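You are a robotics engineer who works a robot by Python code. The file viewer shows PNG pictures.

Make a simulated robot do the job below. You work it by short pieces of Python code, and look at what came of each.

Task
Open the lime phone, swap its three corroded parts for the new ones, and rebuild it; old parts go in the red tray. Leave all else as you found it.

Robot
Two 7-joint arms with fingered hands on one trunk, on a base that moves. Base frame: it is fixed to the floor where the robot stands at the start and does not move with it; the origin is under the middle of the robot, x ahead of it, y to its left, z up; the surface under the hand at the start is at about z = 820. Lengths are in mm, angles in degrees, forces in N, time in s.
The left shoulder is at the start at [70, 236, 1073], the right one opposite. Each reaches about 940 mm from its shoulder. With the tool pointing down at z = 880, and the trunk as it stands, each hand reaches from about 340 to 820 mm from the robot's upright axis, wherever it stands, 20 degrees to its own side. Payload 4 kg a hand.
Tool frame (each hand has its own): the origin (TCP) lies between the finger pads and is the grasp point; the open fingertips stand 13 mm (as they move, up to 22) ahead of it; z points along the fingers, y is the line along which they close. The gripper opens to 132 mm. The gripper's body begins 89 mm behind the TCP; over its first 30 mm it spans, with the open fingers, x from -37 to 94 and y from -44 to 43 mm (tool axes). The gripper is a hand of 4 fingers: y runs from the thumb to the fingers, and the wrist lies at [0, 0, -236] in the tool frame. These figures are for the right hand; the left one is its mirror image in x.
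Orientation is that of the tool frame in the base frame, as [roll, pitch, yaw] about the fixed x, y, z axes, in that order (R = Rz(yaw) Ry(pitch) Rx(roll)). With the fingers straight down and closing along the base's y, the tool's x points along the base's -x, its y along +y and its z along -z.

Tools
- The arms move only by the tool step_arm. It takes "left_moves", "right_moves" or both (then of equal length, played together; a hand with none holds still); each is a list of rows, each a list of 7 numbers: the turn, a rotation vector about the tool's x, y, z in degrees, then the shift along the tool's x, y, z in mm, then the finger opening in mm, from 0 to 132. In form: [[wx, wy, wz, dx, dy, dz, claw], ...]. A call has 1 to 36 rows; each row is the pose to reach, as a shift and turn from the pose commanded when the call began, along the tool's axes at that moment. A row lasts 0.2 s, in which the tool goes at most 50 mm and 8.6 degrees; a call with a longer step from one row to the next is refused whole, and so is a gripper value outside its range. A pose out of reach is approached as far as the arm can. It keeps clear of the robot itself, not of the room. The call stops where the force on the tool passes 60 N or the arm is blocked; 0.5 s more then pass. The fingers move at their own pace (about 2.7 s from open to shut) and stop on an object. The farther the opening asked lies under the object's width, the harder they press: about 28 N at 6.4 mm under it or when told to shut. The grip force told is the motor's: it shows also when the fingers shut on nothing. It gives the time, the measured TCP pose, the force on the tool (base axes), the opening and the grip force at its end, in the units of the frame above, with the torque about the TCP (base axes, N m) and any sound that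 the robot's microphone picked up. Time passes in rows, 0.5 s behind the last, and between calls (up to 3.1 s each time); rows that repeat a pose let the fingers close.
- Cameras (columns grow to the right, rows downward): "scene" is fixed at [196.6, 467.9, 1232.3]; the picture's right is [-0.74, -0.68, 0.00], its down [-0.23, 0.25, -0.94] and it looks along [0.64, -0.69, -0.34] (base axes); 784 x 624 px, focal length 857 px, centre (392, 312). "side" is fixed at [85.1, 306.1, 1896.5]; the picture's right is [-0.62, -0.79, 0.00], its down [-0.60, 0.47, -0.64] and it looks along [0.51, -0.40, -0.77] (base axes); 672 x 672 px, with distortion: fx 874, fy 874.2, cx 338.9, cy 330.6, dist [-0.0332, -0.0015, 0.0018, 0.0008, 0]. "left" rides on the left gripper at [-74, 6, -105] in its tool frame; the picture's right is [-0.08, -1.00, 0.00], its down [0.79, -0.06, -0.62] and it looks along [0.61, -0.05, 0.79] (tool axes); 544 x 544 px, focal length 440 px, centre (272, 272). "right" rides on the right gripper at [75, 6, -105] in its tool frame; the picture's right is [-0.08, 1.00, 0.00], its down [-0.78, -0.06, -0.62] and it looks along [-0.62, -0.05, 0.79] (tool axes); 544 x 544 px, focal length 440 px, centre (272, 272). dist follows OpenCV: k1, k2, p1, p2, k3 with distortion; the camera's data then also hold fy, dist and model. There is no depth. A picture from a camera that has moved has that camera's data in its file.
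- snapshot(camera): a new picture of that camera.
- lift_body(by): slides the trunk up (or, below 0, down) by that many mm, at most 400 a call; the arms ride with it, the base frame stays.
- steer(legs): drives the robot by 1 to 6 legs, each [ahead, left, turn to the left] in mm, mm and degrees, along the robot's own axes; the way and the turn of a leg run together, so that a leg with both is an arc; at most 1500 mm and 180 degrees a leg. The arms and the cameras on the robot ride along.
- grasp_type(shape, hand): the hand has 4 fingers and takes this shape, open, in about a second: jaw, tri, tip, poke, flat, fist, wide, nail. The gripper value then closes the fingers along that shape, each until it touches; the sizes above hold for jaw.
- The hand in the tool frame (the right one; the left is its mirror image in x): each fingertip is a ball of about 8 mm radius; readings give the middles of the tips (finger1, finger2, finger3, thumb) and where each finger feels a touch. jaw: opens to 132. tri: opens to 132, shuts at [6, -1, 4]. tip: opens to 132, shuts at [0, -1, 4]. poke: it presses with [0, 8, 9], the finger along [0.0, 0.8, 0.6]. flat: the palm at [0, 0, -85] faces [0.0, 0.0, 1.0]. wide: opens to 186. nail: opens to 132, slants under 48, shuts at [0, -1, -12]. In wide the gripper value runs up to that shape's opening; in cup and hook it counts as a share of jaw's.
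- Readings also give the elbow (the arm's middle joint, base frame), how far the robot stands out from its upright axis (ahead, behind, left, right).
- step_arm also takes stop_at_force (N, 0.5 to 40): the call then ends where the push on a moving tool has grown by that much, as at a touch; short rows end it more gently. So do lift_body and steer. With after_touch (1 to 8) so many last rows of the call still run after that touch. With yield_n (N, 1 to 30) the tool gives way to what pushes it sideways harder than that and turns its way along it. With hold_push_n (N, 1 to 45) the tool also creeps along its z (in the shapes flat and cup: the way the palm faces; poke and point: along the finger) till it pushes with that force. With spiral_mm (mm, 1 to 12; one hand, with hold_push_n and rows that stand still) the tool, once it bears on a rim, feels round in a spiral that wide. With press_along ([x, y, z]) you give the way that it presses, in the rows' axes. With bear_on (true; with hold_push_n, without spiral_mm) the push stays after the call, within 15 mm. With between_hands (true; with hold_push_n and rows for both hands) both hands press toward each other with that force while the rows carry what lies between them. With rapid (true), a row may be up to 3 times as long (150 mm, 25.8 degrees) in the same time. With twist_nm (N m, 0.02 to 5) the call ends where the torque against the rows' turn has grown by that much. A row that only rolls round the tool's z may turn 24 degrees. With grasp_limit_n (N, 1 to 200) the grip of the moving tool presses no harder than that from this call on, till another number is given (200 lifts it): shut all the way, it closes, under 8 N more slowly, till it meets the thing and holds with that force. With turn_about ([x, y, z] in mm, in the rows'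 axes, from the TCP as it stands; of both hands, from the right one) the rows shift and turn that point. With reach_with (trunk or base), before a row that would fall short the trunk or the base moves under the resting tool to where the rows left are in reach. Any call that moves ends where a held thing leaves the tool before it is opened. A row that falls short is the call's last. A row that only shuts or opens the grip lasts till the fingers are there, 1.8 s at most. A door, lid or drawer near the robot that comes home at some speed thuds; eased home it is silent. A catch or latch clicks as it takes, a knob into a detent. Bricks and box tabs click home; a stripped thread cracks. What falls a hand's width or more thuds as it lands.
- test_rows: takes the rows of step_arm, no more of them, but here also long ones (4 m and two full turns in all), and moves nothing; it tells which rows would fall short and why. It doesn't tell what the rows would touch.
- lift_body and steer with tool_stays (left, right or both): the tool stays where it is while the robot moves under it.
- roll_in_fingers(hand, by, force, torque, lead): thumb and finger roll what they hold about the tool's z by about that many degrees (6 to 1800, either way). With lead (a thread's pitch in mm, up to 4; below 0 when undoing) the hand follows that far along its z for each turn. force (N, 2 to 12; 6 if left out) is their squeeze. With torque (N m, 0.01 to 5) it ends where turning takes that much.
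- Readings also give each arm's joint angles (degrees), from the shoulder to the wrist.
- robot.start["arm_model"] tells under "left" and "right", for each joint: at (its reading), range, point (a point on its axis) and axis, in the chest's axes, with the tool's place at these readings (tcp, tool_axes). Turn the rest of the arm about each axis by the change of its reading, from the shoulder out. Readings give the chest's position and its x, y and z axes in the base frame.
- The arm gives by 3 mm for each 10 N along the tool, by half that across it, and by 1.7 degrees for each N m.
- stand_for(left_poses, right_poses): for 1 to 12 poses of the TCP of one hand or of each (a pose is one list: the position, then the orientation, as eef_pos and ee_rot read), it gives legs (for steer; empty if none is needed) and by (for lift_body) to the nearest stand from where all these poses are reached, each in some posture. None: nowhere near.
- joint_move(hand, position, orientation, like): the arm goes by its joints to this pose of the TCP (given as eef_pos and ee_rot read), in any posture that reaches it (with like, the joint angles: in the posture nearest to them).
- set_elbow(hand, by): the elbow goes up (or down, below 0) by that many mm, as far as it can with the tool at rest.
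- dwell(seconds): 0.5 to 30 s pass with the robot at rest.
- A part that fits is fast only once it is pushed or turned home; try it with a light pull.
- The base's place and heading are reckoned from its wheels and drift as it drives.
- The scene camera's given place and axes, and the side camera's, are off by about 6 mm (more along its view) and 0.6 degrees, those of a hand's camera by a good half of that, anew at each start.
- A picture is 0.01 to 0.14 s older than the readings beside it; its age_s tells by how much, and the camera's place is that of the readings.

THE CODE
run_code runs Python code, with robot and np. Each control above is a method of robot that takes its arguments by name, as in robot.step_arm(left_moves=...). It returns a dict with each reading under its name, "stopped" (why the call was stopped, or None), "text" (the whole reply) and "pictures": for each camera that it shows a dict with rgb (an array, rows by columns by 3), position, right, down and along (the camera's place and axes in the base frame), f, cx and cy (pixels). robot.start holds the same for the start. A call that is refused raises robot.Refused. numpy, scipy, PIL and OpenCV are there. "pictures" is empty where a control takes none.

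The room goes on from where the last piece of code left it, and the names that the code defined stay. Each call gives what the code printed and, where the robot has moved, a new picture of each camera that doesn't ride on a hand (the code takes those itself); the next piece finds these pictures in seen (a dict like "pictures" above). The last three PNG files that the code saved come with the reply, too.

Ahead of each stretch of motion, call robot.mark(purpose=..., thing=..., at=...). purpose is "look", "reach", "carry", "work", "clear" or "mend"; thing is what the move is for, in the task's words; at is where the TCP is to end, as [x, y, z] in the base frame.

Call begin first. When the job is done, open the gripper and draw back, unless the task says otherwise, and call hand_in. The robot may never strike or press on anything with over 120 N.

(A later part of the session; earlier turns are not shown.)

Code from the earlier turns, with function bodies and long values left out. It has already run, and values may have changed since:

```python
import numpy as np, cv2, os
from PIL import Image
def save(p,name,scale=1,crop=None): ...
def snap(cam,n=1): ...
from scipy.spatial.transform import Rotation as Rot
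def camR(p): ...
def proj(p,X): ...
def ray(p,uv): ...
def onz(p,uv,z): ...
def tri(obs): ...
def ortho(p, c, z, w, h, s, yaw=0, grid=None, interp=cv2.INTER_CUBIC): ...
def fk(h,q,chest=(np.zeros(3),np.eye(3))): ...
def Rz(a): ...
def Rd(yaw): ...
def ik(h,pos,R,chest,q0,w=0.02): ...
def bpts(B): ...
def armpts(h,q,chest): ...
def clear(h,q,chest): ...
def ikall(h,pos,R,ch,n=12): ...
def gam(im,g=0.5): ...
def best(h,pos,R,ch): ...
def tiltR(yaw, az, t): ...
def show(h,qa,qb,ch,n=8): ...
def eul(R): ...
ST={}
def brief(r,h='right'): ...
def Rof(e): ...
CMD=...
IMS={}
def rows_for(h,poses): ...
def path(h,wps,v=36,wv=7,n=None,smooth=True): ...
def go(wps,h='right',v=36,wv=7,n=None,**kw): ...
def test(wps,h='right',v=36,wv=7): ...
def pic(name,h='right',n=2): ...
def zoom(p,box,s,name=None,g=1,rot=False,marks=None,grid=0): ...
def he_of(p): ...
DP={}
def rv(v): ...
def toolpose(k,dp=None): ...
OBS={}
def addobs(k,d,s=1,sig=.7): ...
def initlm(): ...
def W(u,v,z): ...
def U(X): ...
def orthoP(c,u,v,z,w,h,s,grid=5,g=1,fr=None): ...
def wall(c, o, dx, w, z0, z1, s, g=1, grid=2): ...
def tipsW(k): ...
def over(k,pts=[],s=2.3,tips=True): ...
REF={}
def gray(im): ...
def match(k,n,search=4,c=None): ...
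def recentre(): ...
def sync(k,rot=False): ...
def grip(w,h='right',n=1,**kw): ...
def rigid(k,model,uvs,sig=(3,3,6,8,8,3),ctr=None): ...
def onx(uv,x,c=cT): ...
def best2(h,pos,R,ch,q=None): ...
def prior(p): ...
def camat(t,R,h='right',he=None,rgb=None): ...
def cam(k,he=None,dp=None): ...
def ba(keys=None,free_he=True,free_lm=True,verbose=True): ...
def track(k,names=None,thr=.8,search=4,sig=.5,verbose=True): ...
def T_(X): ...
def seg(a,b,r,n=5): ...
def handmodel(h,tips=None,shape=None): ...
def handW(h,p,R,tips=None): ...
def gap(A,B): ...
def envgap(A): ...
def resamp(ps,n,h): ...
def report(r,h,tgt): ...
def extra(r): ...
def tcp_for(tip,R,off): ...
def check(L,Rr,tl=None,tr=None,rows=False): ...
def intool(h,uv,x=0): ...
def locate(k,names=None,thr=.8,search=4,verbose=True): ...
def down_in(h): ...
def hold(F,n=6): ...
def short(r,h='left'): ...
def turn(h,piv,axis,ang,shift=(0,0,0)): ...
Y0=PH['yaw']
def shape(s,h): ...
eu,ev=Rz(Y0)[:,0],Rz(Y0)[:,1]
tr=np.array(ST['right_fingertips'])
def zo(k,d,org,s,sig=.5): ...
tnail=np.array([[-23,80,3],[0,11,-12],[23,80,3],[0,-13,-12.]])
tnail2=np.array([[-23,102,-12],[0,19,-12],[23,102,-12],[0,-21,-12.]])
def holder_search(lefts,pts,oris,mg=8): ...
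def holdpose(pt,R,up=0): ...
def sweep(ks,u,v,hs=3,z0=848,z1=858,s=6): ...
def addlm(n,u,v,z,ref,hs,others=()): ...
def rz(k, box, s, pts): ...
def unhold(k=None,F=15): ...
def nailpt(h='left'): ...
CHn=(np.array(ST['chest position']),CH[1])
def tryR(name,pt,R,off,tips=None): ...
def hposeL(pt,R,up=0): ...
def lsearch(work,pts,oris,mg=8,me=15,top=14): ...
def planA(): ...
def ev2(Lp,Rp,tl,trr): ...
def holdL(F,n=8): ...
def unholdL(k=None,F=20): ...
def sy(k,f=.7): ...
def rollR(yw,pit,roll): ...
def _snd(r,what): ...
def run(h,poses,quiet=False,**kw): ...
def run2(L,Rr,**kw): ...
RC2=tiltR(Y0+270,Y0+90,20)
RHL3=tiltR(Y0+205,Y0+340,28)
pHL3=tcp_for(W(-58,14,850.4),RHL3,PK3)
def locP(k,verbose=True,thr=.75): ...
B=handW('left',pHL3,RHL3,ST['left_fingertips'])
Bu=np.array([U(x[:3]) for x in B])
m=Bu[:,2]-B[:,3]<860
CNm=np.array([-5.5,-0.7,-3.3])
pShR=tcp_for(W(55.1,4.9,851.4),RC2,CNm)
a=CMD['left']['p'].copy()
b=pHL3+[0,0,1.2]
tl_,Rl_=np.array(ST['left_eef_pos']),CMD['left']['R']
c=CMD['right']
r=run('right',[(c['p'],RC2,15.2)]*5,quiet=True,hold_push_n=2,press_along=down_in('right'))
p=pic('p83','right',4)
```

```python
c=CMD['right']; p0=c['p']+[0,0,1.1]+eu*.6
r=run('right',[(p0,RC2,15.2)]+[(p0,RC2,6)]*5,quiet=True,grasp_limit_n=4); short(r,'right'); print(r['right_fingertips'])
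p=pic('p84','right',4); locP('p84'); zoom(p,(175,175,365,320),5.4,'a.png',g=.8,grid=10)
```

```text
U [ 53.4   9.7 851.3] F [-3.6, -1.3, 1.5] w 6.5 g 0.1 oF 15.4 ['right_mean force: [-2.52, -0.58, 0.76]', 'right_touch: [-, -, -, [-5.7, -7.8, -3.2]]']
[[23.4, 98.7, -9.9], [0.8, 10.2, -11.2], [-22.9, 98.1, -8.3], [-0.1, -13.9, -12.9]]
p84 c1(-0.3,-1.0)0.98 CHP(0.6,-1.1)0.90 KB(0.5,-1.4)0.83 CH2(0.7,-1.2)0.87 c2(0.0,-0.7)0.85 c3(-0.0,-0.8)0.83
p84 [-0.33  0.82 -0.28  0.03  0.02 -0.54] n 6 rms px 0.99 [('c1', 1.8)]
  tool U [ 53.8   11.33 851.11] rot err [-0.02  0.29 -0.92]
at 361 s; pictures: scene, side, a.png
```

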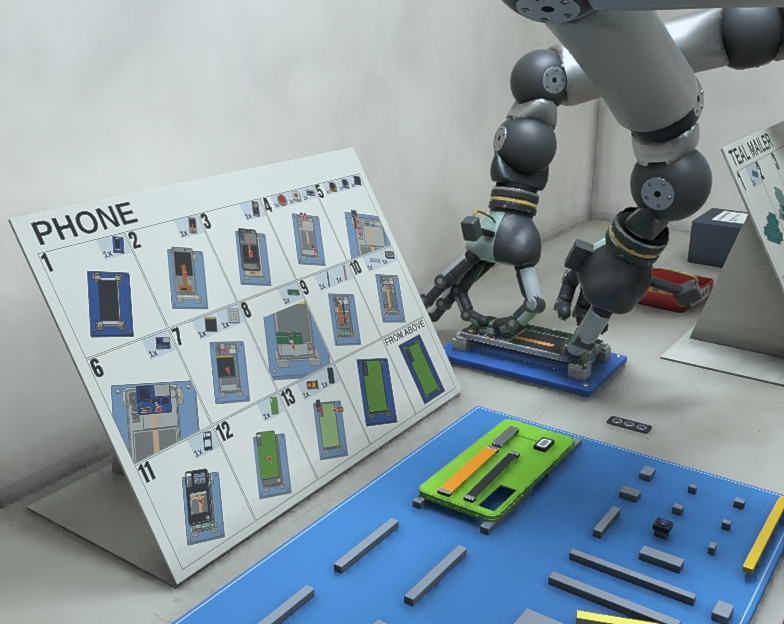

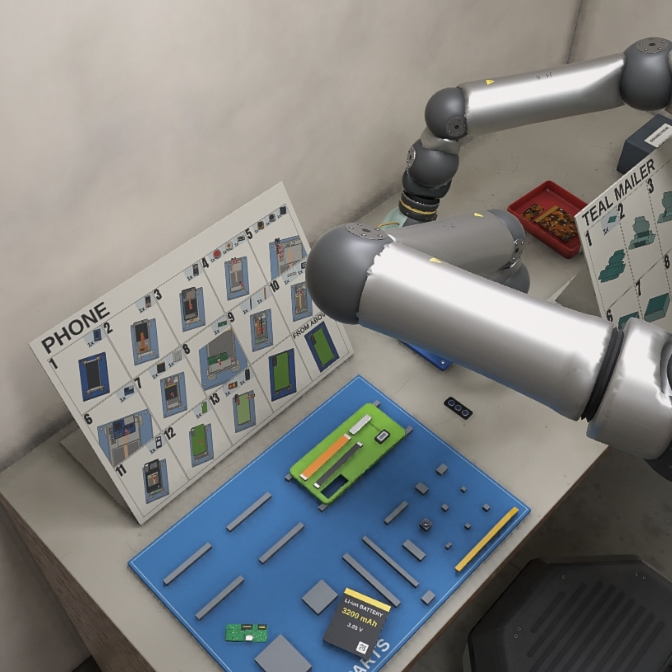

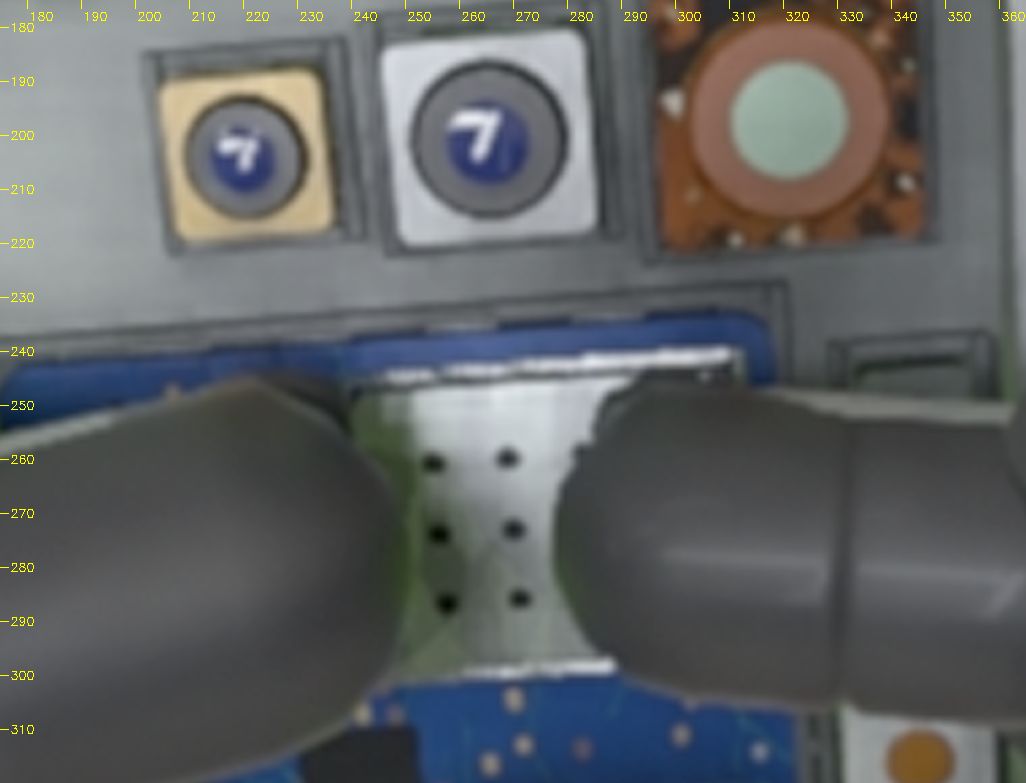

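```python
RC2b=Rot.from_rotvec(ev*np.radians(1.7)).as_matrix()@RC2
print('finger side dz',((RC2b-RC2)@np.array([-5,10,-3.3]))[2],((RC2b-RC2)@np.array([-6,-11,-3.3]))[2])
c=CMD['right']; p0=c['p']+[0,0,-.3]+eu*.4
r=run('right',[(c['p'],RC2,15.2),(p0,RC2b,15.2),(p0,RC2b,15.2)],quiet=True); short(r,'right')
p=pic('p85','right',3); locP('p85')
r=run('right',[(p0,RC2b,8)]*5,quiet=True,grasp_limit_n=4); short(r,'right'); print(r['right_fingertips'])
p=pic('p86','right',4); locP('p86'); zoom(p,(175,175,365,320),5.4,'a.png',g=.8,grid=10)
```

```text
finger side dz -0.29727462477901306 0.3258670377133644
U [ 54.6  10.1 850.7] F [-0.3, -2.0, 2.0] w 15.3 g 0.0 oF 13.4 ['right_touch: [-, [-2.4, 24.9, -5.8], -, -]']
p85 FC(-0.7,-1.6)0.98 c1(-1.0,-1.4)0.96 CHP(-0.0,-1.4)0.90 KB(-0.1,-1.9)0.86 CH2(0.1,-1.7)0.88 c2(-0.6,-1.1)0.87 c3(-0.6,-1.2)0.85
p85 [ 0.27  1.43 -0.14  0.03  0.04 -0.32] n 7 rms px 1.26 [('FC', 1.4), ('c1', 1.6), ('KB', 1.3), ('CH2', 1.4)]
  tool U [ 55.06  11.91 851.09] rot err [ 0.27  0.41 -0.72]
U [ 54.4  10.5 850.4] F [-0.2, -0.2, 2.0] w 7.9 g 0.0 oF 12.7 ['right_mean force: [-0.06, -0.25, 1.12]', 'right_touch: [-, [-4.1, 15.8, -5.3], -, [-5.4, -7.4, -2.5]]']
[[22.5, 103.3, -12.4], [-1.1, 11.4, -11.7], [-23.1, 101.5, -12.5], [0.1, -14.9, -12.9]]
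p86 FC(-0.6,-1.8)0.97 c1(-0.8,-1.6)0.96 CHP(0.0,-2.1)0.87 KB(-0.1,-2.1)0.85 CH2(0.2,-1.9)0.88 c2(-0.5,-1.3)0.86 c3(-0.5,-1.4)0.84
p86 [ 0.12  1.66 -0.3   0.03  0.03 -0.34] n 7 rms px 1.24 [('FC', 1.3), ('c1', 1.5), ('CHP', 1.2), ('c3', 1.2)]
  tool U [ 54.77  12.43 850.72] rot err [ 0.26  0.46 -0.71]
at 365 s; pictures: scene, side, a.png
```

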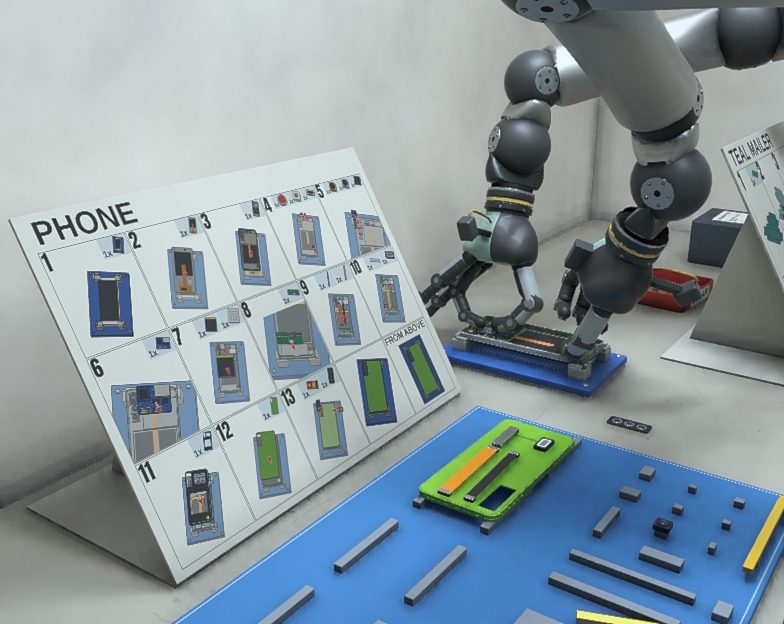

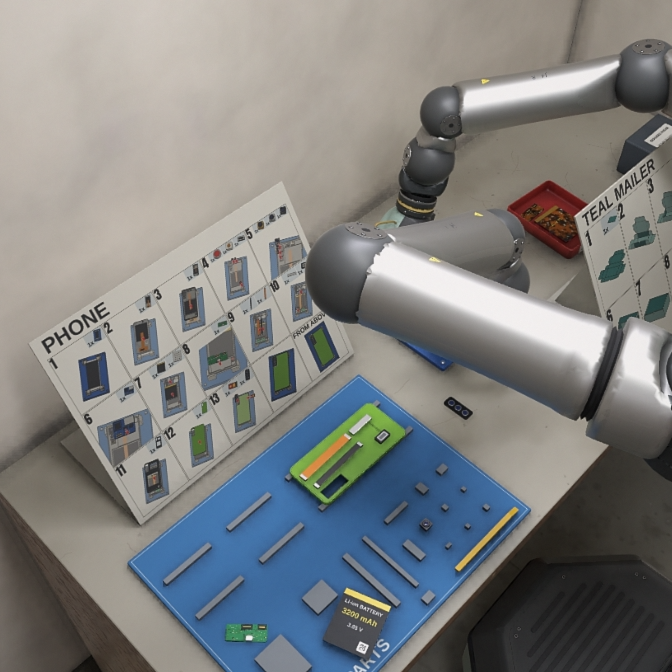

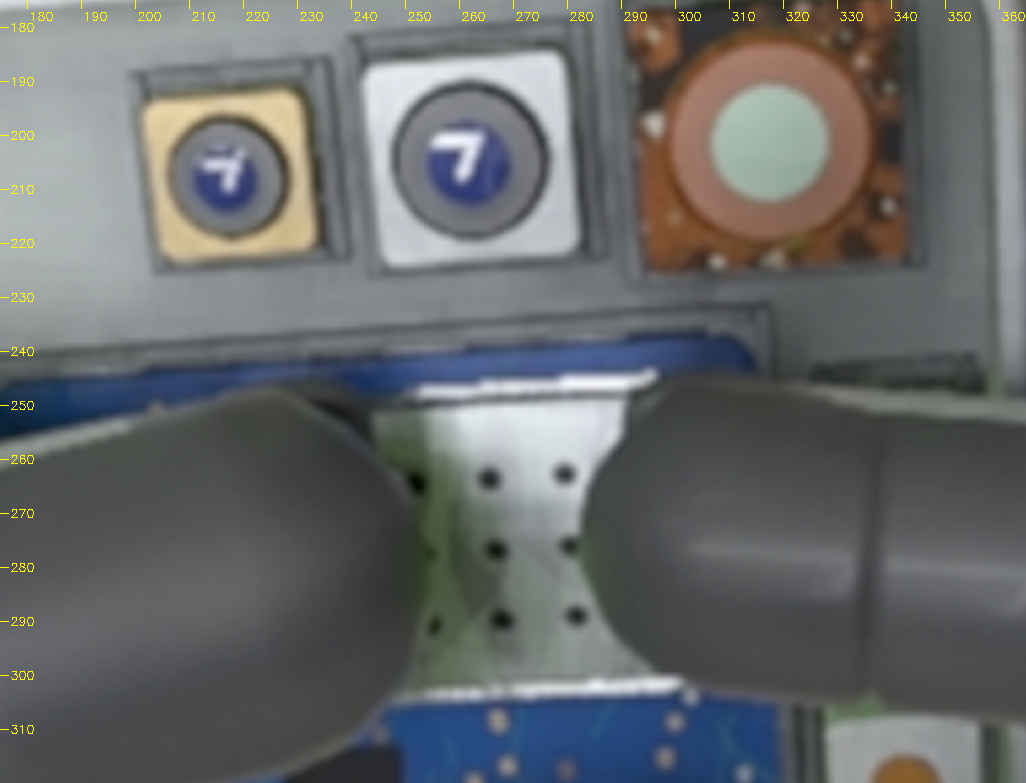

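```python
pC1=tcp_for(W(69.1,25.7,854.5),RC2,CNm); print(U(pC1))
pHL4=tcp_for(W(-44,36.1,855.4+9.3),RHL3,[0,.4,4.2]); print(U(pHL4))
robot.mark(purpose='reach',thing='corroded camera',at=pC1.round(0).tolist())
sy('p86',.6)
unholdL(None,14); a=CMD['left']['p'].copy()
Lp=[(a+[0,0,d],RHL3,0) for d in (3,7,12,16)]; a2=Lp[-1][0]; b=pHL4+[0,0,3]
Lp+=[(a2+(b-a2)*s,RHL3,0) for s in (.2,.5,.8,1)]+[(pHL4+[0,0,1.5],RHL3,0)]
c=CMD['right']; a=c['p'].copy(); b=pC1+[0,0,4.5]
Rp=[(a+[0,0,d],RC2b,8) for d in (2,5,7)]; a2=Rp[-1][0]
Rp+=[(a2+(b-a2)*s,RC2,w) for s,w in ((.15,8),(.4,5),(.65,5),(.87,5),(1,5),(1,5))]
g,e=ev2(Lp,Rp,tr,tnail2)
if g>10 and check(Lp,Rp,tr,tnail2,rows=True):
    r=run2(Lp,Rp)
    r=holdL(20,8)
    p=pic('p87','right',4); locP('p87'); zoom(p,(165,195,365,345),5.2,'a.png',g=.8,grid=10); print(r['right_fingertips'])
    p=pic('l104','left',3); zoom(p,(0,0,544,544),1.6,'c.png',g=.8)
```

```text
[ 69.8   32.   853.28]
[-45.99  37.13 868.28]
sy [-0.76  1.67 -0.88]
n 9 gap [28, 28, 29, 31, 32, 31, 30, 29, 29]
 env 49 arm 79 clrL 109 clrR 79
rows 9 hand gap min 28 end 29 env L 92 R 49
['every row is in reach']
L t 367.0 U [-45.4  35.9 872.4] err [ 0.8 -1.1  2.6] [0.1 0.2 0.3] F [-0.3, 0.6, 0.3] M [0.03, 0.01, 0.0] w 0.0 g 0.3 q [93, 22, -117, 116, -54, -34, 111] clr 124
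R t 367.0 U [ 70.1  30.  857.6] err [ 0.6 -1.9 -0.2] [-0.1  0.4 -0.7] F [0.2, -0.6, 0.5] M [-0.01, -0.02, -0.03] w 5.4 g 0.1 q [80, 10, -95, 59, -63, 8, 141] clr 78
L t 369.1 U [-47.5  39.  865.7] err [-1.8  1.6 -4.1] [-0.2 -0.3  0.3] F [-3.8, 6.3, 22.8] M [0.02, 0.02, -0.05] w 0.0 g 0.0 q [92, 22, -117, 115, -53, -35, 110] clr 128
   >> left_mean force: [-3.92, 6.25, 16.82]
   >> left_still pressing with: 20
   >> left_touch: [-, -, -, [-5.9, -1.3, 9.7]]
   >> right_mean force: [-0.1, -0.08, -0.03]
p87 FC(-0.4,-1.2)0.97 EP(-0.4,-0.8)0.98 c1(-0.5,-0.9)0.84 CHP(0.4,-0.8)0.88 KB(0.1,-1.2)0.92 CH2(0.3,-1.2)0.95
p87 [ 0.21  1.17  0.41  0.01  0.02 -0.32] n 6 rms px 0.97 [('CHP', 1.4)]
  tool U [ 68.74  32.96 858.28] rot err [-0.04  0.3  -0.73]
[[23.2, 101.5, -10.5], [-1.1, 11.4, -11.7], [-23.1, 101.5, -12.5], [-0.5, -12.1, -12.3]]
at 369 s; pictures: scene, side, a.png, c.png
```

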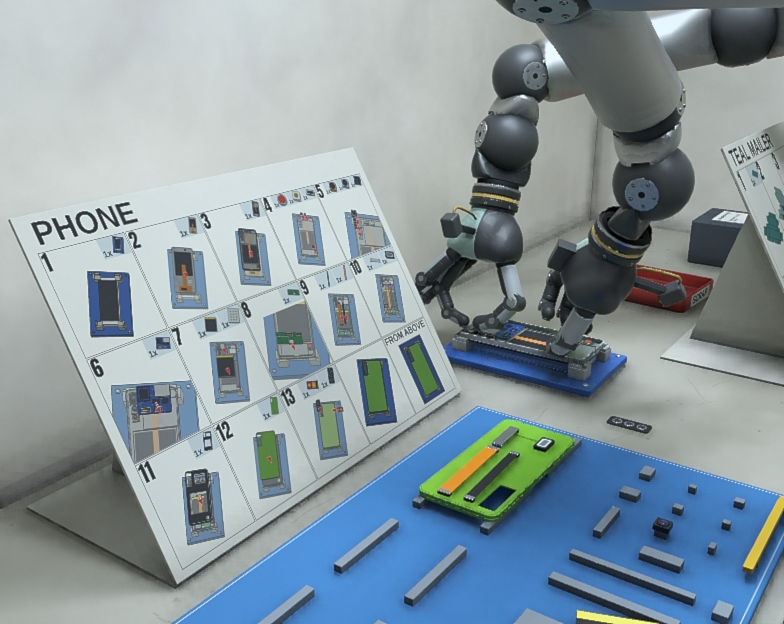

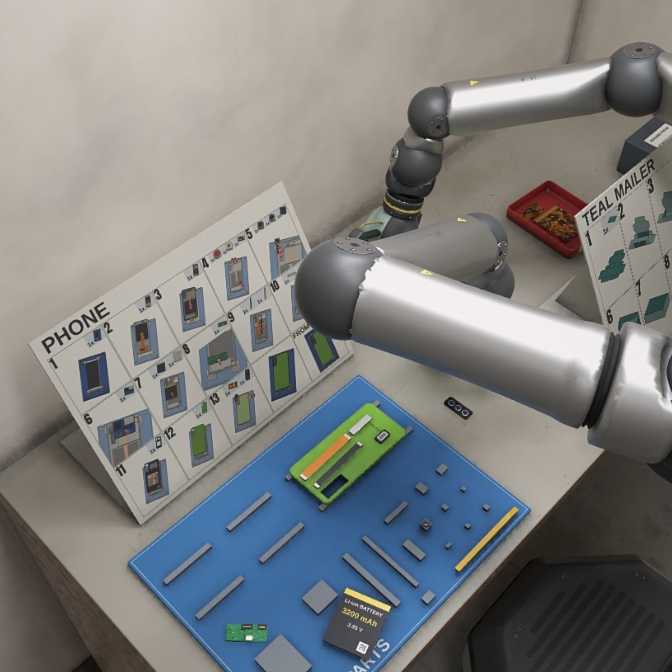

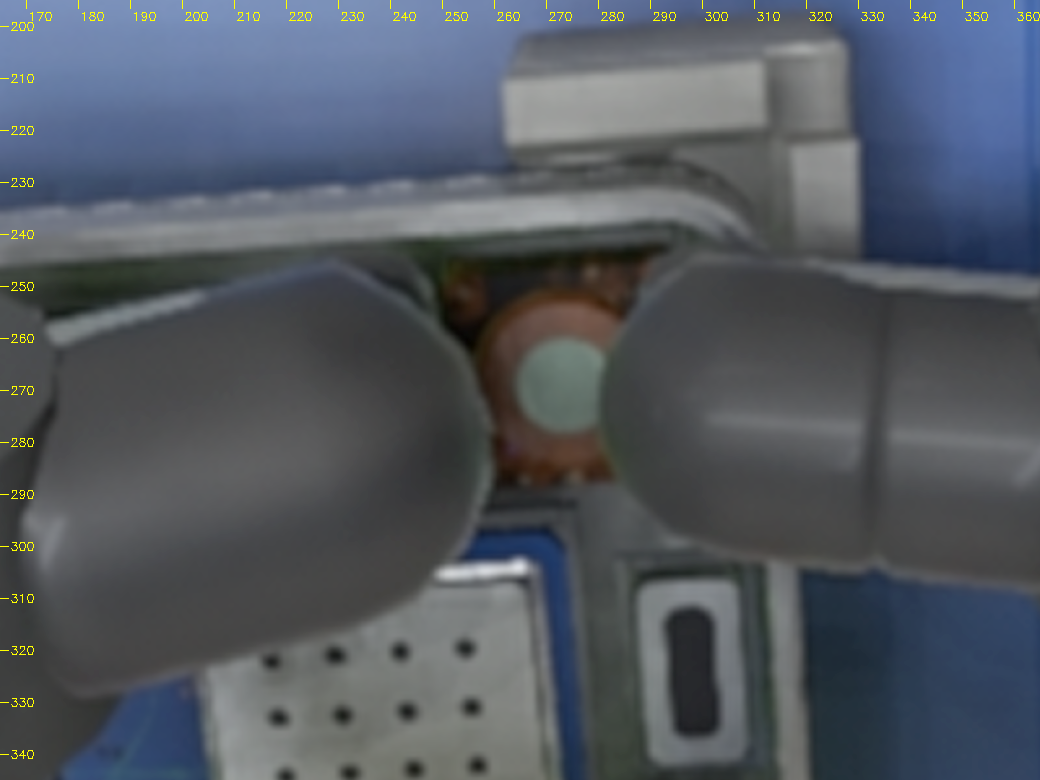

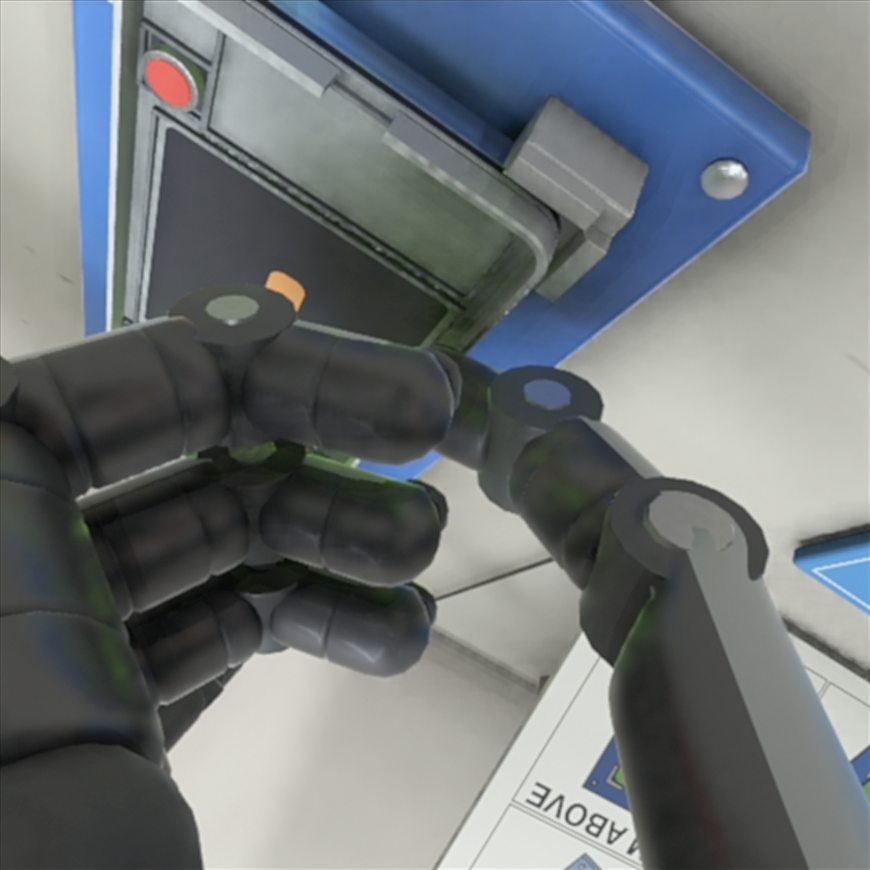

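```python
sy('p87',.7)
r=run('right',[(pC1+[0,0,d],RC2,5) for d in (3,1.6,.7)],quiet=True); short(r,'right')
p=pic('p88','right',4); locP('p88'); zoom(p,(205,215,335,315),8,'b.png',g=.7,grid=10)
t,R=toolpose('p88'); d=pC1-t; print('left to do',Rz(-Y0)@d)
if np.linalg.norm(d[:2])<.9:
    c=CMD['right']
    r=run('right',[(c['p']+d*[.6,.6,0],RC2,5)]*5,quiet=True,hold_push_n=2.5,press_along=down_in('right')); short(r,'right')
    p=pic('p89','right',4); locP('p89'); zoom(p,(205,215,335,315),8,'a.png',g=.7,grid=10); print(r['right_fingertips'])
```

```text
sy [-1.06  0.96  0.5 ]
U [ 70.5  30.  853.2] F [-0.8, -1.2, 2.4] w 5.6 g 0.0 oF 19.5 ['right_touch: [-, [-5.4, 10.2, -4.0], -, [-4.4, -8.0, -2.8]]']
p88 FC(-0.3,-0.6)0.97 EP(-0.3,0.2)0.98 c1(0.5,-0.4)0.78 CHP(0.7,-0.1)0.89 KB(0.4,-0.6)0.93 CH2(0.5,-0.5)0.96
p88 [-0.36  0.49  0.32  0.02 -0.01 -0.04] n 6 rms px 1.35 [('FC', 1.9), ('EP', 2.3)]
  tool U [ 69.91  31.75 853.98] rot err [ 0.02  0.24 -0.43]
left to do [-0.11  0.24 -0.7 ]
U [ 70.5  30.1 853.1] F [-1.3, -0.6, 1.8] w 5.7 g 0.1 oF 19.0 ['right_mean force: [-1.01, -0.6, 2.54]', 'right_touch: [-, [-4.8, 10.3, -3.5], -, [-3.7, -6.6, -3.1]]']
p89 FC(-0.0,-1.0)0.97 EP(-0.1,-0.5)0.97 c1(0.7,-0.9)0.78 CHP(0.9,-0.6)0.89 KB(0.7,-1.0)0.93 CH2(0.8,-0.9)0.95
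p89 [-0.62  0.94  0.43  0.01 -0.01 -0.06] n 6 rms px 1.37 [('FC', 1.8), ('EP', 2.4)]
  tool U [ 69.92  31.74 853.72] rot err [ 0.    0.23 -0.45]
[[23.2, 101.5, -10.5], [0.2, 9.7, -10.9], [-23.1, 101.5, -12.5], [-0.5, -12.1, -12.3]]
at 372 s; pictures: scene, side, b.png, a.png
```

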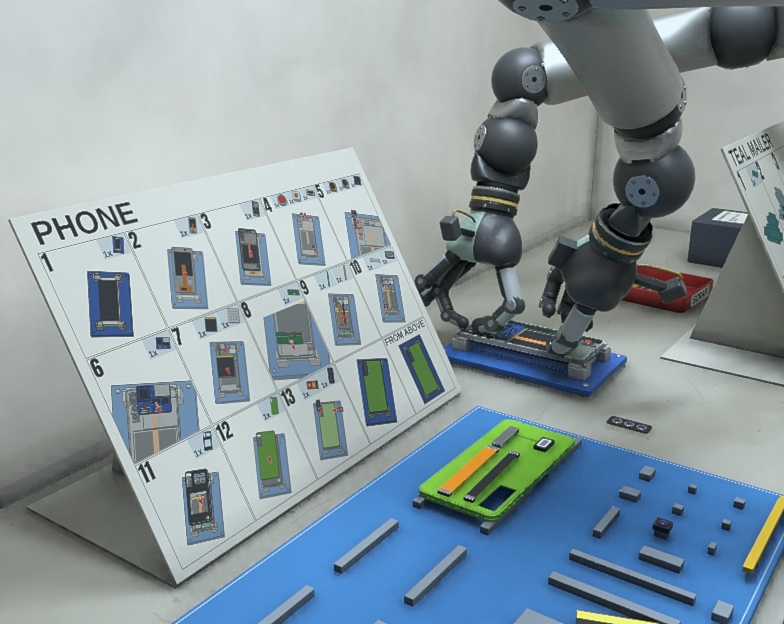

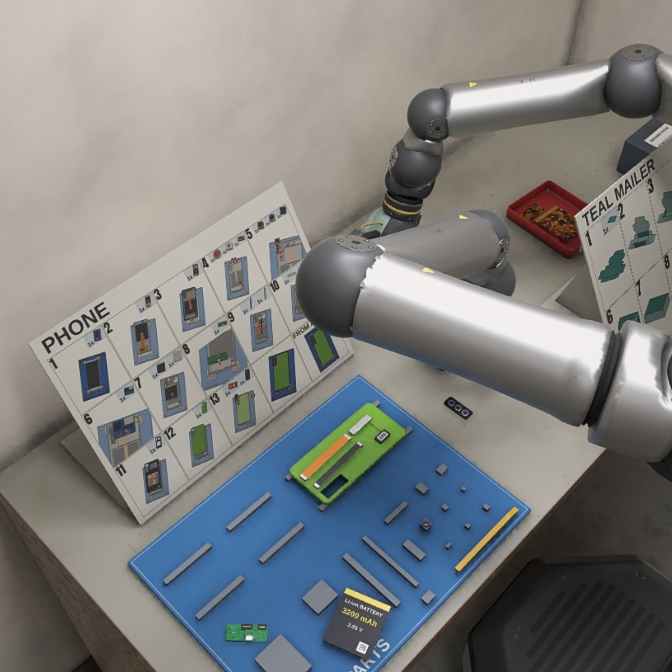

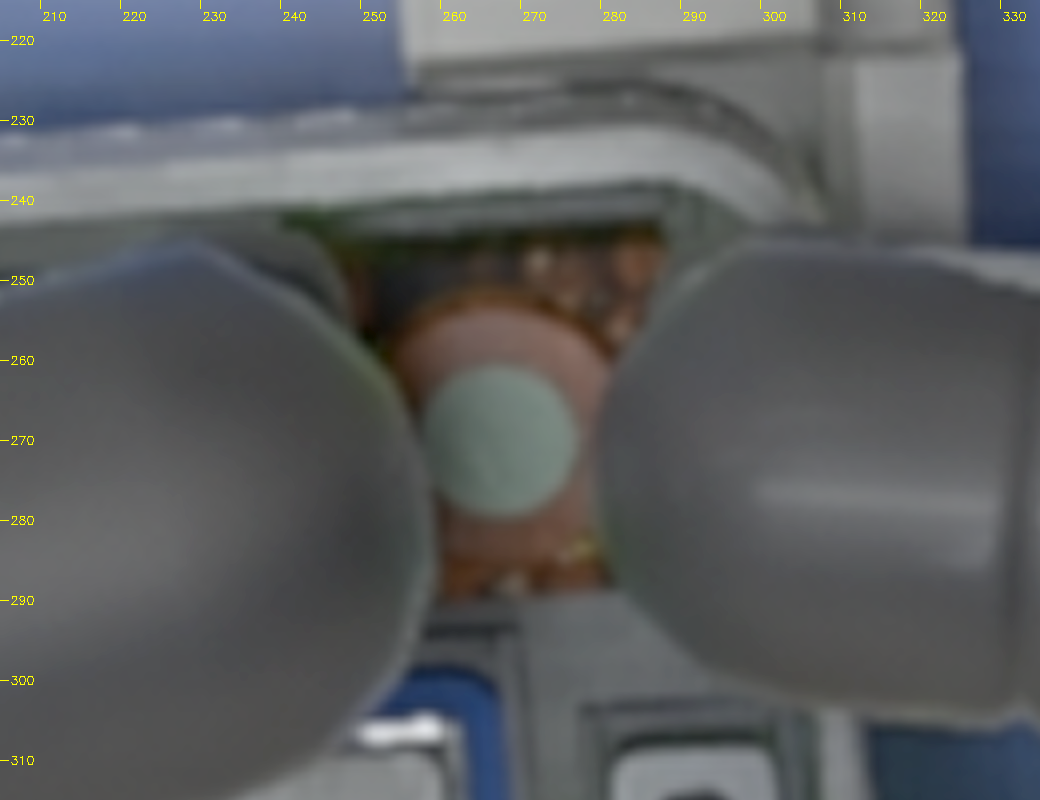

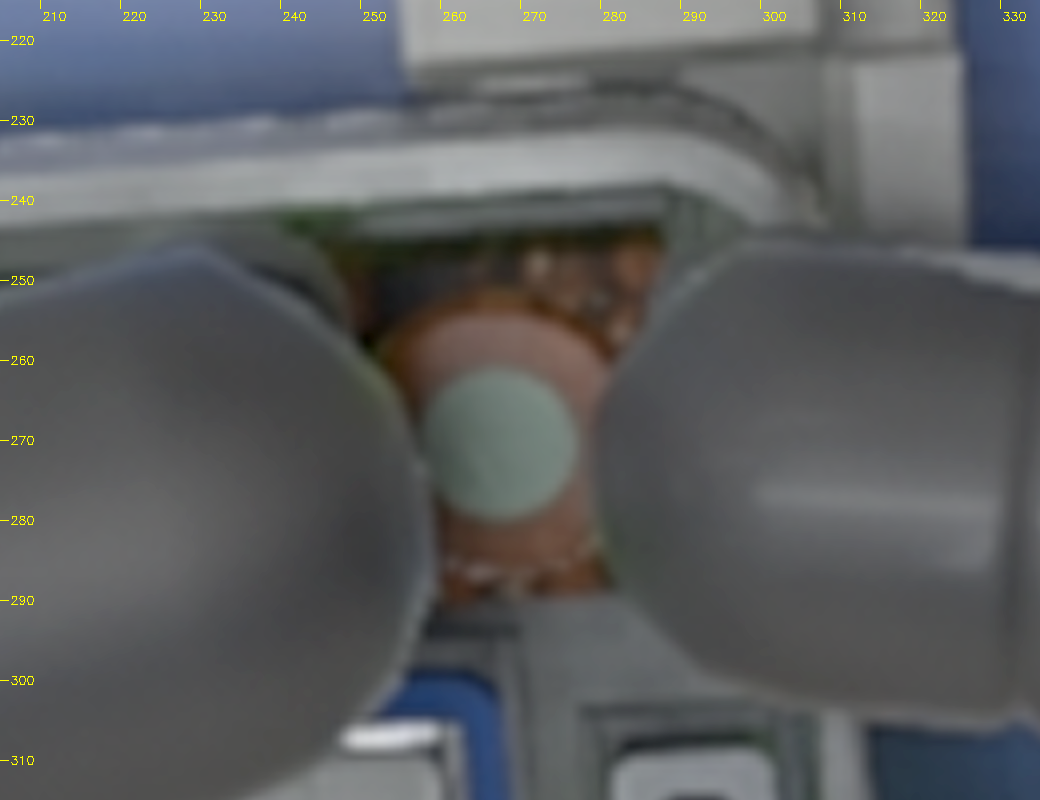

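```python
robot.mark(purpose='work',thing='corroded camera',at=(pC1+[0,0,5]).round(0).tolist())
c=CMD['right']
r=run('right',[(c['p']-eu*.3,RC2,0)]*6,quiet=True,hold_push_n=2.5,press_along=down_in('right'),grasp_limit_n=12); short(r,'right'); print(r['right_fingertips'])
p=pic('p90','right',4); locP('p90'); zoom(p,(205,215,335,315),8,'a.png',g=.7,grid=10)
```

```text
U [ 68.3  30.  851.7] F [-5.3, -0.6, 3.7] w 0.2 g 5.1 oF 19.3 ['right_mean force: [-3.01, -0.64, 2.37]', 'right_touch: [-, -, -, [-3.1, -4.2, -5.7]]']
[[23.7, 92.4, -3.8], [-0.4, 3.9, -11.5], [-23.1, 93.0, -4.1], [-0.4, -10.7, -13.1]]
p90 FC(-0.2,-1.2)0.97 EP(-0.3,-0.6)0.98 CHP(0.7,-0.8)0.89 KB(0.5,-1.2)0.92 CH2(0.6,-1.1)0.95
p90 [-0.25  1.4   0.79 -0.    0.01 -0.16] n 5 rms px 1.07 [('FC', 1.3), ('EP', 1.4), ('CHP', 1.2)]
  tool U [ 68.32  31.83 853.5 ] rot err [-0.03  0.35 -0.48]
at 374 s; pictures: scene, side, a.png
```

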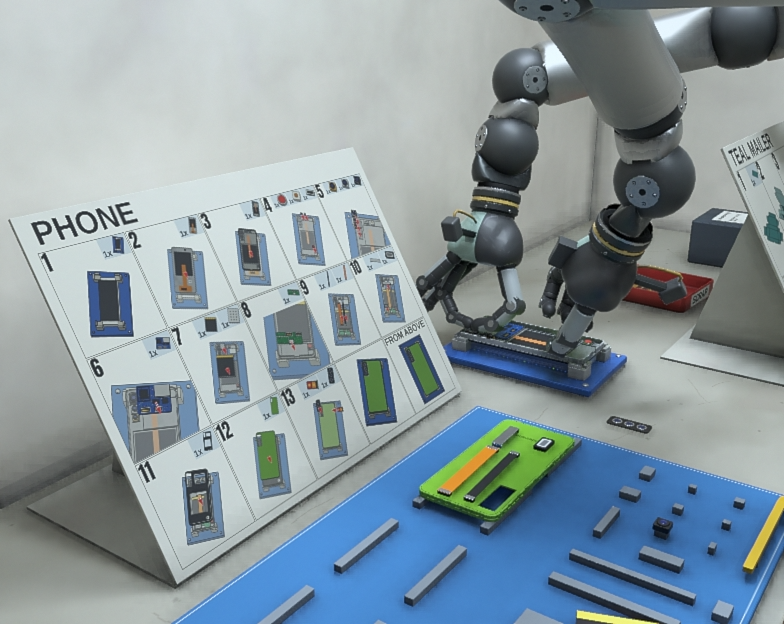

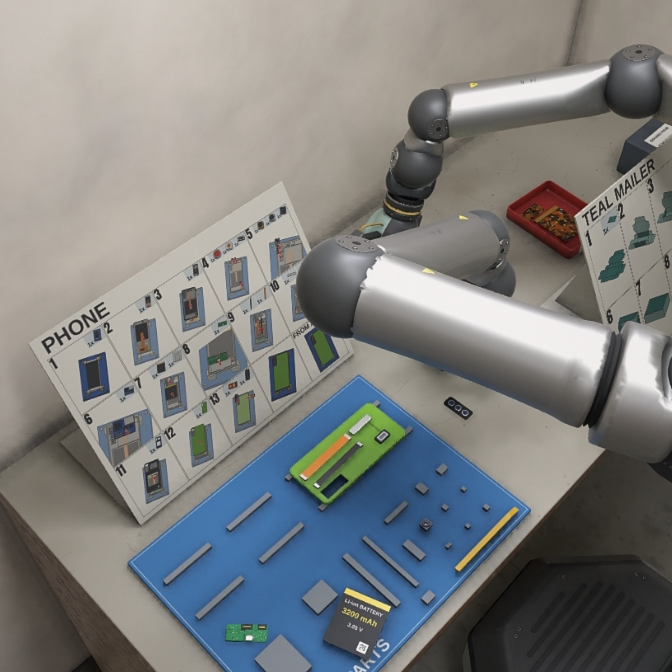

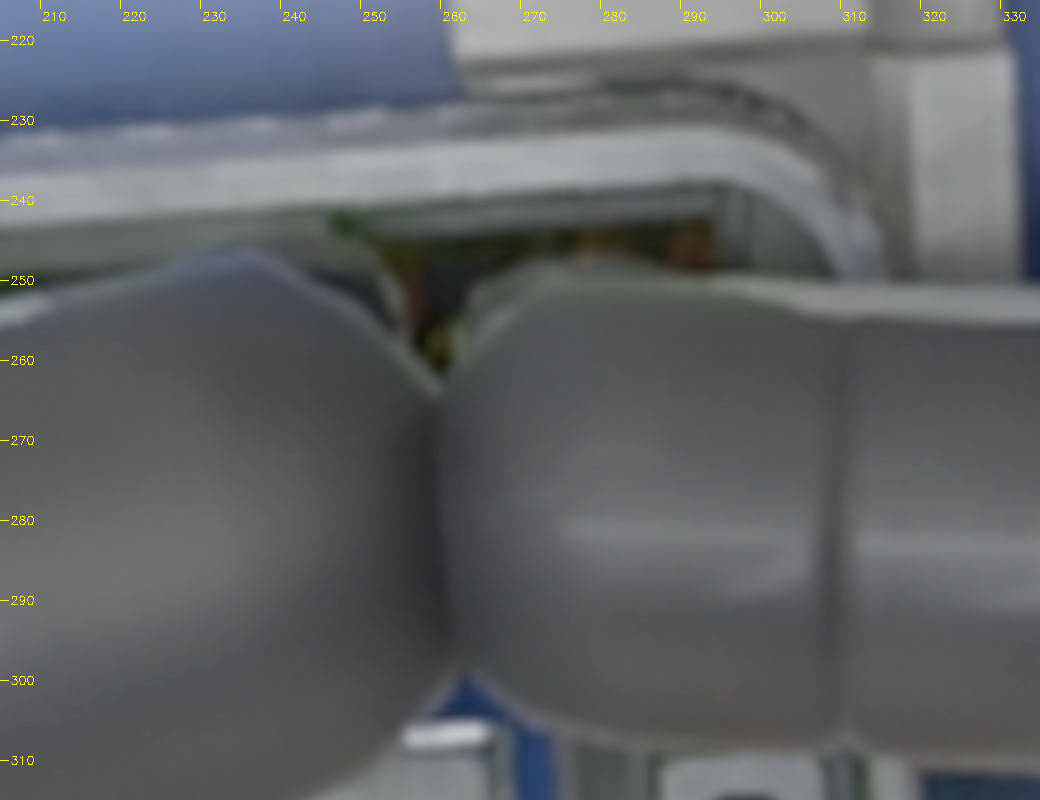

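```python
robot.mark(purpose='mend',thing='corroded camera',at=(pC1+[0,0,20]).round(0).tolist())
c=CMD['right']; p0=c['p']+eu*1.0
r=run('right',[(p0,RC2,6),(p0+[0,0,2],RC2,6),(p0+[0,0,6],RC2,6)],quiet=True); short(r,'right')
tl_=np.array(ST['left_eef_pos']); A=handW('left',tl_,CMD['left']['R'],tr)
for yw in (45,55,65):
    R=tiltR(Y0+yw,Y0+yw,24); p=tcp_for(W(69.1,26.3,854.5),R,[5.5,-.7,-3.3]); q,e=best2('right',p,R,CHn,[90,8,-118,64,-47,22,10])
    print(yw,U(p).round(1),q.round(0),round(e,1),'clr %.0f'%clear('right',q,CHn),[(round(envgap(handW('right',p,R,t_))),round(gap(handW('right',p,R,t_),A))) for t_ in (tnail,tnail2)],round(gap(armpts('right',q,CHn),armpts('left',ST['left_joint angles'],CHn))))
p=pic('p91','right',4); locP('p91'); zoom(p,(205,215,335,315),8,'a.png',g=.7,grid=10)
```

```text
U [ 70.7  30.7 857.6] F [-0.3, 0.6, 0.6] w 6.5 g 0.0 oF 20.9 []
45 [ 73.1  31.3 853.7] [  92.   12. -118.   81.  -41.   -4.   26.] 0.0 clr 87 [(17, 16), (25, 5)] 54
55 [ 72.2  31.9 853.7] [  91.   14. -116.   79.  -41.    0.   13.] 0.0 clr 90 [(28, 14), (41, 1)] 62
65 [ 71.2  32.4 853.7] [  89.   14. -114.   76.  -42.    5.    1.] 0.0 clr 92 [(42, 17), (58, 0)] 69
p91 FC(-1.3,-2.1)0.97 EP(-1.3,-1.4)0.98 CHP(-0.5,-1.8)0.91 KB(-0.8,-2.2)0.93 CH2(-0.6,-2.2)0.96
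p91 [ 0.68  2.13  0.17  0.03 -0.   -0.13] n 5 rms px 1.17 [('EP', 1.9)]
  tool U [ 71.45  32.89 858.18] rot err [-0.01  0.27 -0.54]
at 375 s; pictures: scene, side, a.png
```

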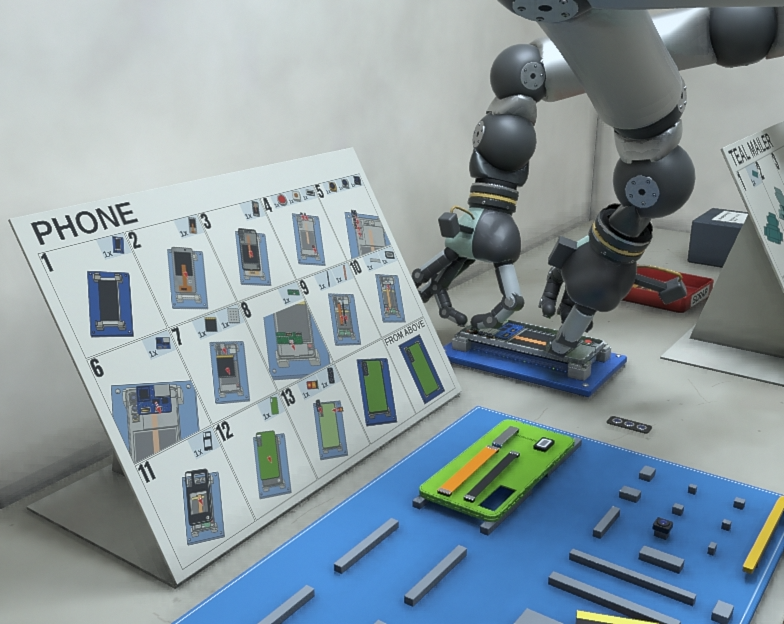

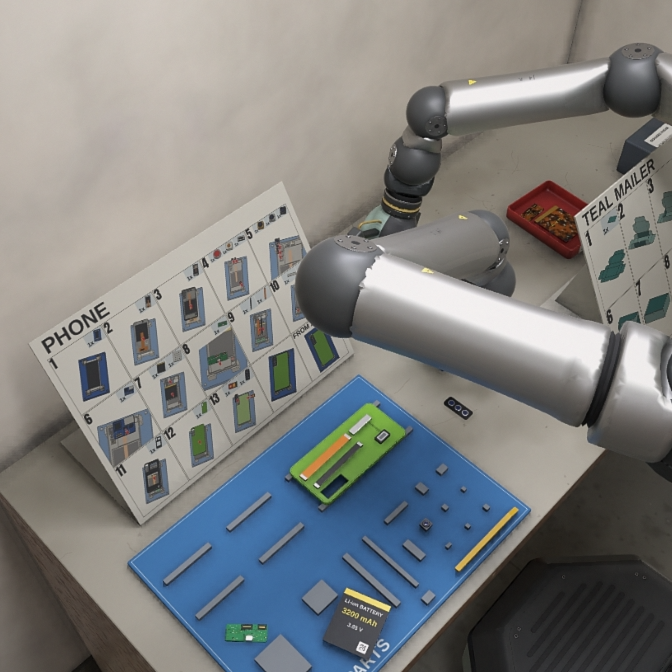

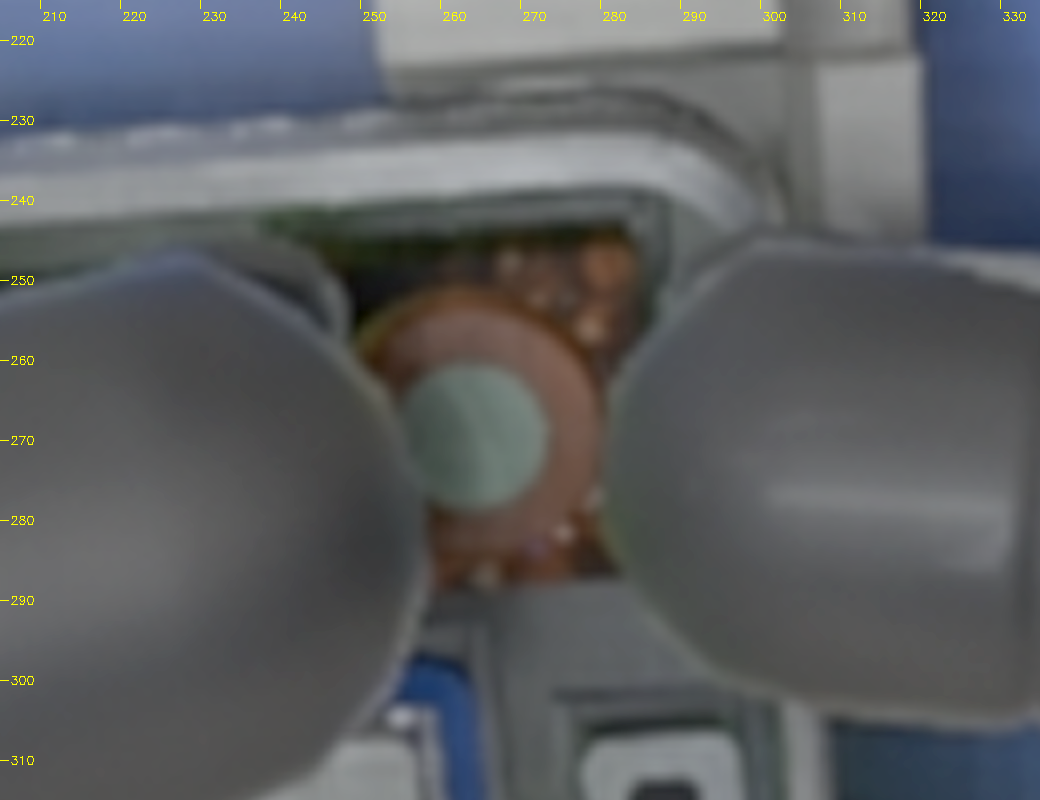

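```python
RD=tiltR(Y0+50,Y0+50,24); CNd=np.array([5.3,-.7,-3.3])
pC1=tcp_for(W(69.1,26.3,854.5),RD,CNd); print(U(pC1))
sy('p91',.6)
pl=unholdL(None,20); a=CMD['left']['p'].copy(); b=tcp_for(W(-54,34.5,855.4+9.3),RHL3,[0,.4,4.2])+[0,0,1.5]
Lp=[(a+[0,0,d]+ev*e,RHL3,0) for d,e in ((3,.3),(7,.7),(11,1),(15,1))]; a2=Lp[-1][0]
Lp+=[(a2+(b-a2)*s,RHL3,0) for s in (.2,.5,.8,1)]
Rp=path('right',[(W(71,15,880),tiltR(Y0-80,Y0+90,20)),(W(66,-32,890),tiltR(Y0-35,Y0+80,16)),(W(60,-35,890),tiltR(Y0+10,Y0+60,18)),(W(70,5,882),tiltR(Y0+40,Y0+50,22)),(pC1+[0,0,16]-ev*3,RD),(pC1+[0,0,5],RD)],v=25,wv=7.5)
g,e=ev2(Lp,Rp,tr,tnail2)
if g>7 and check(Lp,Rp,tr,tnail2,rows=True):
    r=run2(Lp,Rp)
    r=holdL(22,8)
    p=pic('p92','right',4); locP('p92'); zoom(p,(0,0,544,544),2,'b.png',g=.8); zoom(p,(205,195,335,295),8,'a.png',g=.7,grid=10); print(r['right_fingertips'])
```

```text
[ 72.54  31.49 853.64]
sy [2.12 2.92 0.48]
n 22 gap [28, 28, 34, 44, 54, 58, 52, 47, 42, 38, 36, 37, 41, 44, 33, 27, 22, 17, 13, 10, 9, 9]
 env 35 arm 64 clrL 123 clrR 80
rows 22 hand gap min 9 end 9 env L 107 R 35
['every row is in reach']
L t 379.7 U [-57.1  34.5 869. ] err [-1.  -1.2 -0.8] [-0.   0.2  0.3] F [0.4, -0.9, -0.3] M [0.02, 0.01, 0.02] w 0.0 g 0.1 q [92, 22, -116, 117, -55, -35, 113] clr 123
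R t 379.7 U [ 74.5  27.4 857.1] err [ 2.6 -3.7 -1.5] [ 0.2  0.6 -0.5] F [0.4, 0.9, 1.0] M [-0.01, 0.01, 0.01] w 6.5 g 0.1 q [95, 11, -123, 82, -36, 0, 24] clr 92
L t 381.8 U [-56.7  35.8 862.6] err [-0.7  0.1 -7.2] [-0.2 -0.4  0.3] F [-1.6, 4.0, 24.3] M [0.01, -0.01, -0.02] w 0.0 g 0.0 q [91, 22, -117, 116, -54, -37, 111] clr 123
   >> left_mean force: [-1.9, 4.16, 16.72]
   >> left_still pressing with: 22
   >> left_touch: [-, -, -, [-1.1, -2.3, 6.7]]
   >> right_mean force: [0.07, -0.05, 0.1]
p92 FC(0.4,-0.8)0.97 EP(0.4,-0.2)0.98 c1(0.5,-0.8)0.90 CHP(0.4,-1.4)0.89 KB(0.6,-1.3)0.87 KO(0.1,-1.6)0.88 CH2(0.7,-1.3)0.77 c2(-0.1,-0.8)0.80 c3(-0.3,-1.1)0.82
p92 [ 0.15  0.96 -0.27 -0.03  0.07 -0.81] n 9 rms px 1.21 [('EP', 2.7), ('c1', 1.6)]
  tool U [ 72.87  29.94 858.36] rot err [ 0.01  0.46 -1.22]
[[22.6, 101.8, -11.5], [0.5, 11.4, -10.8], [-23.3, 103.1, -12.6], [-0.7, -13.2, -13.3]]
at 382 s; pictures: scene, side, b.png, a.png
```

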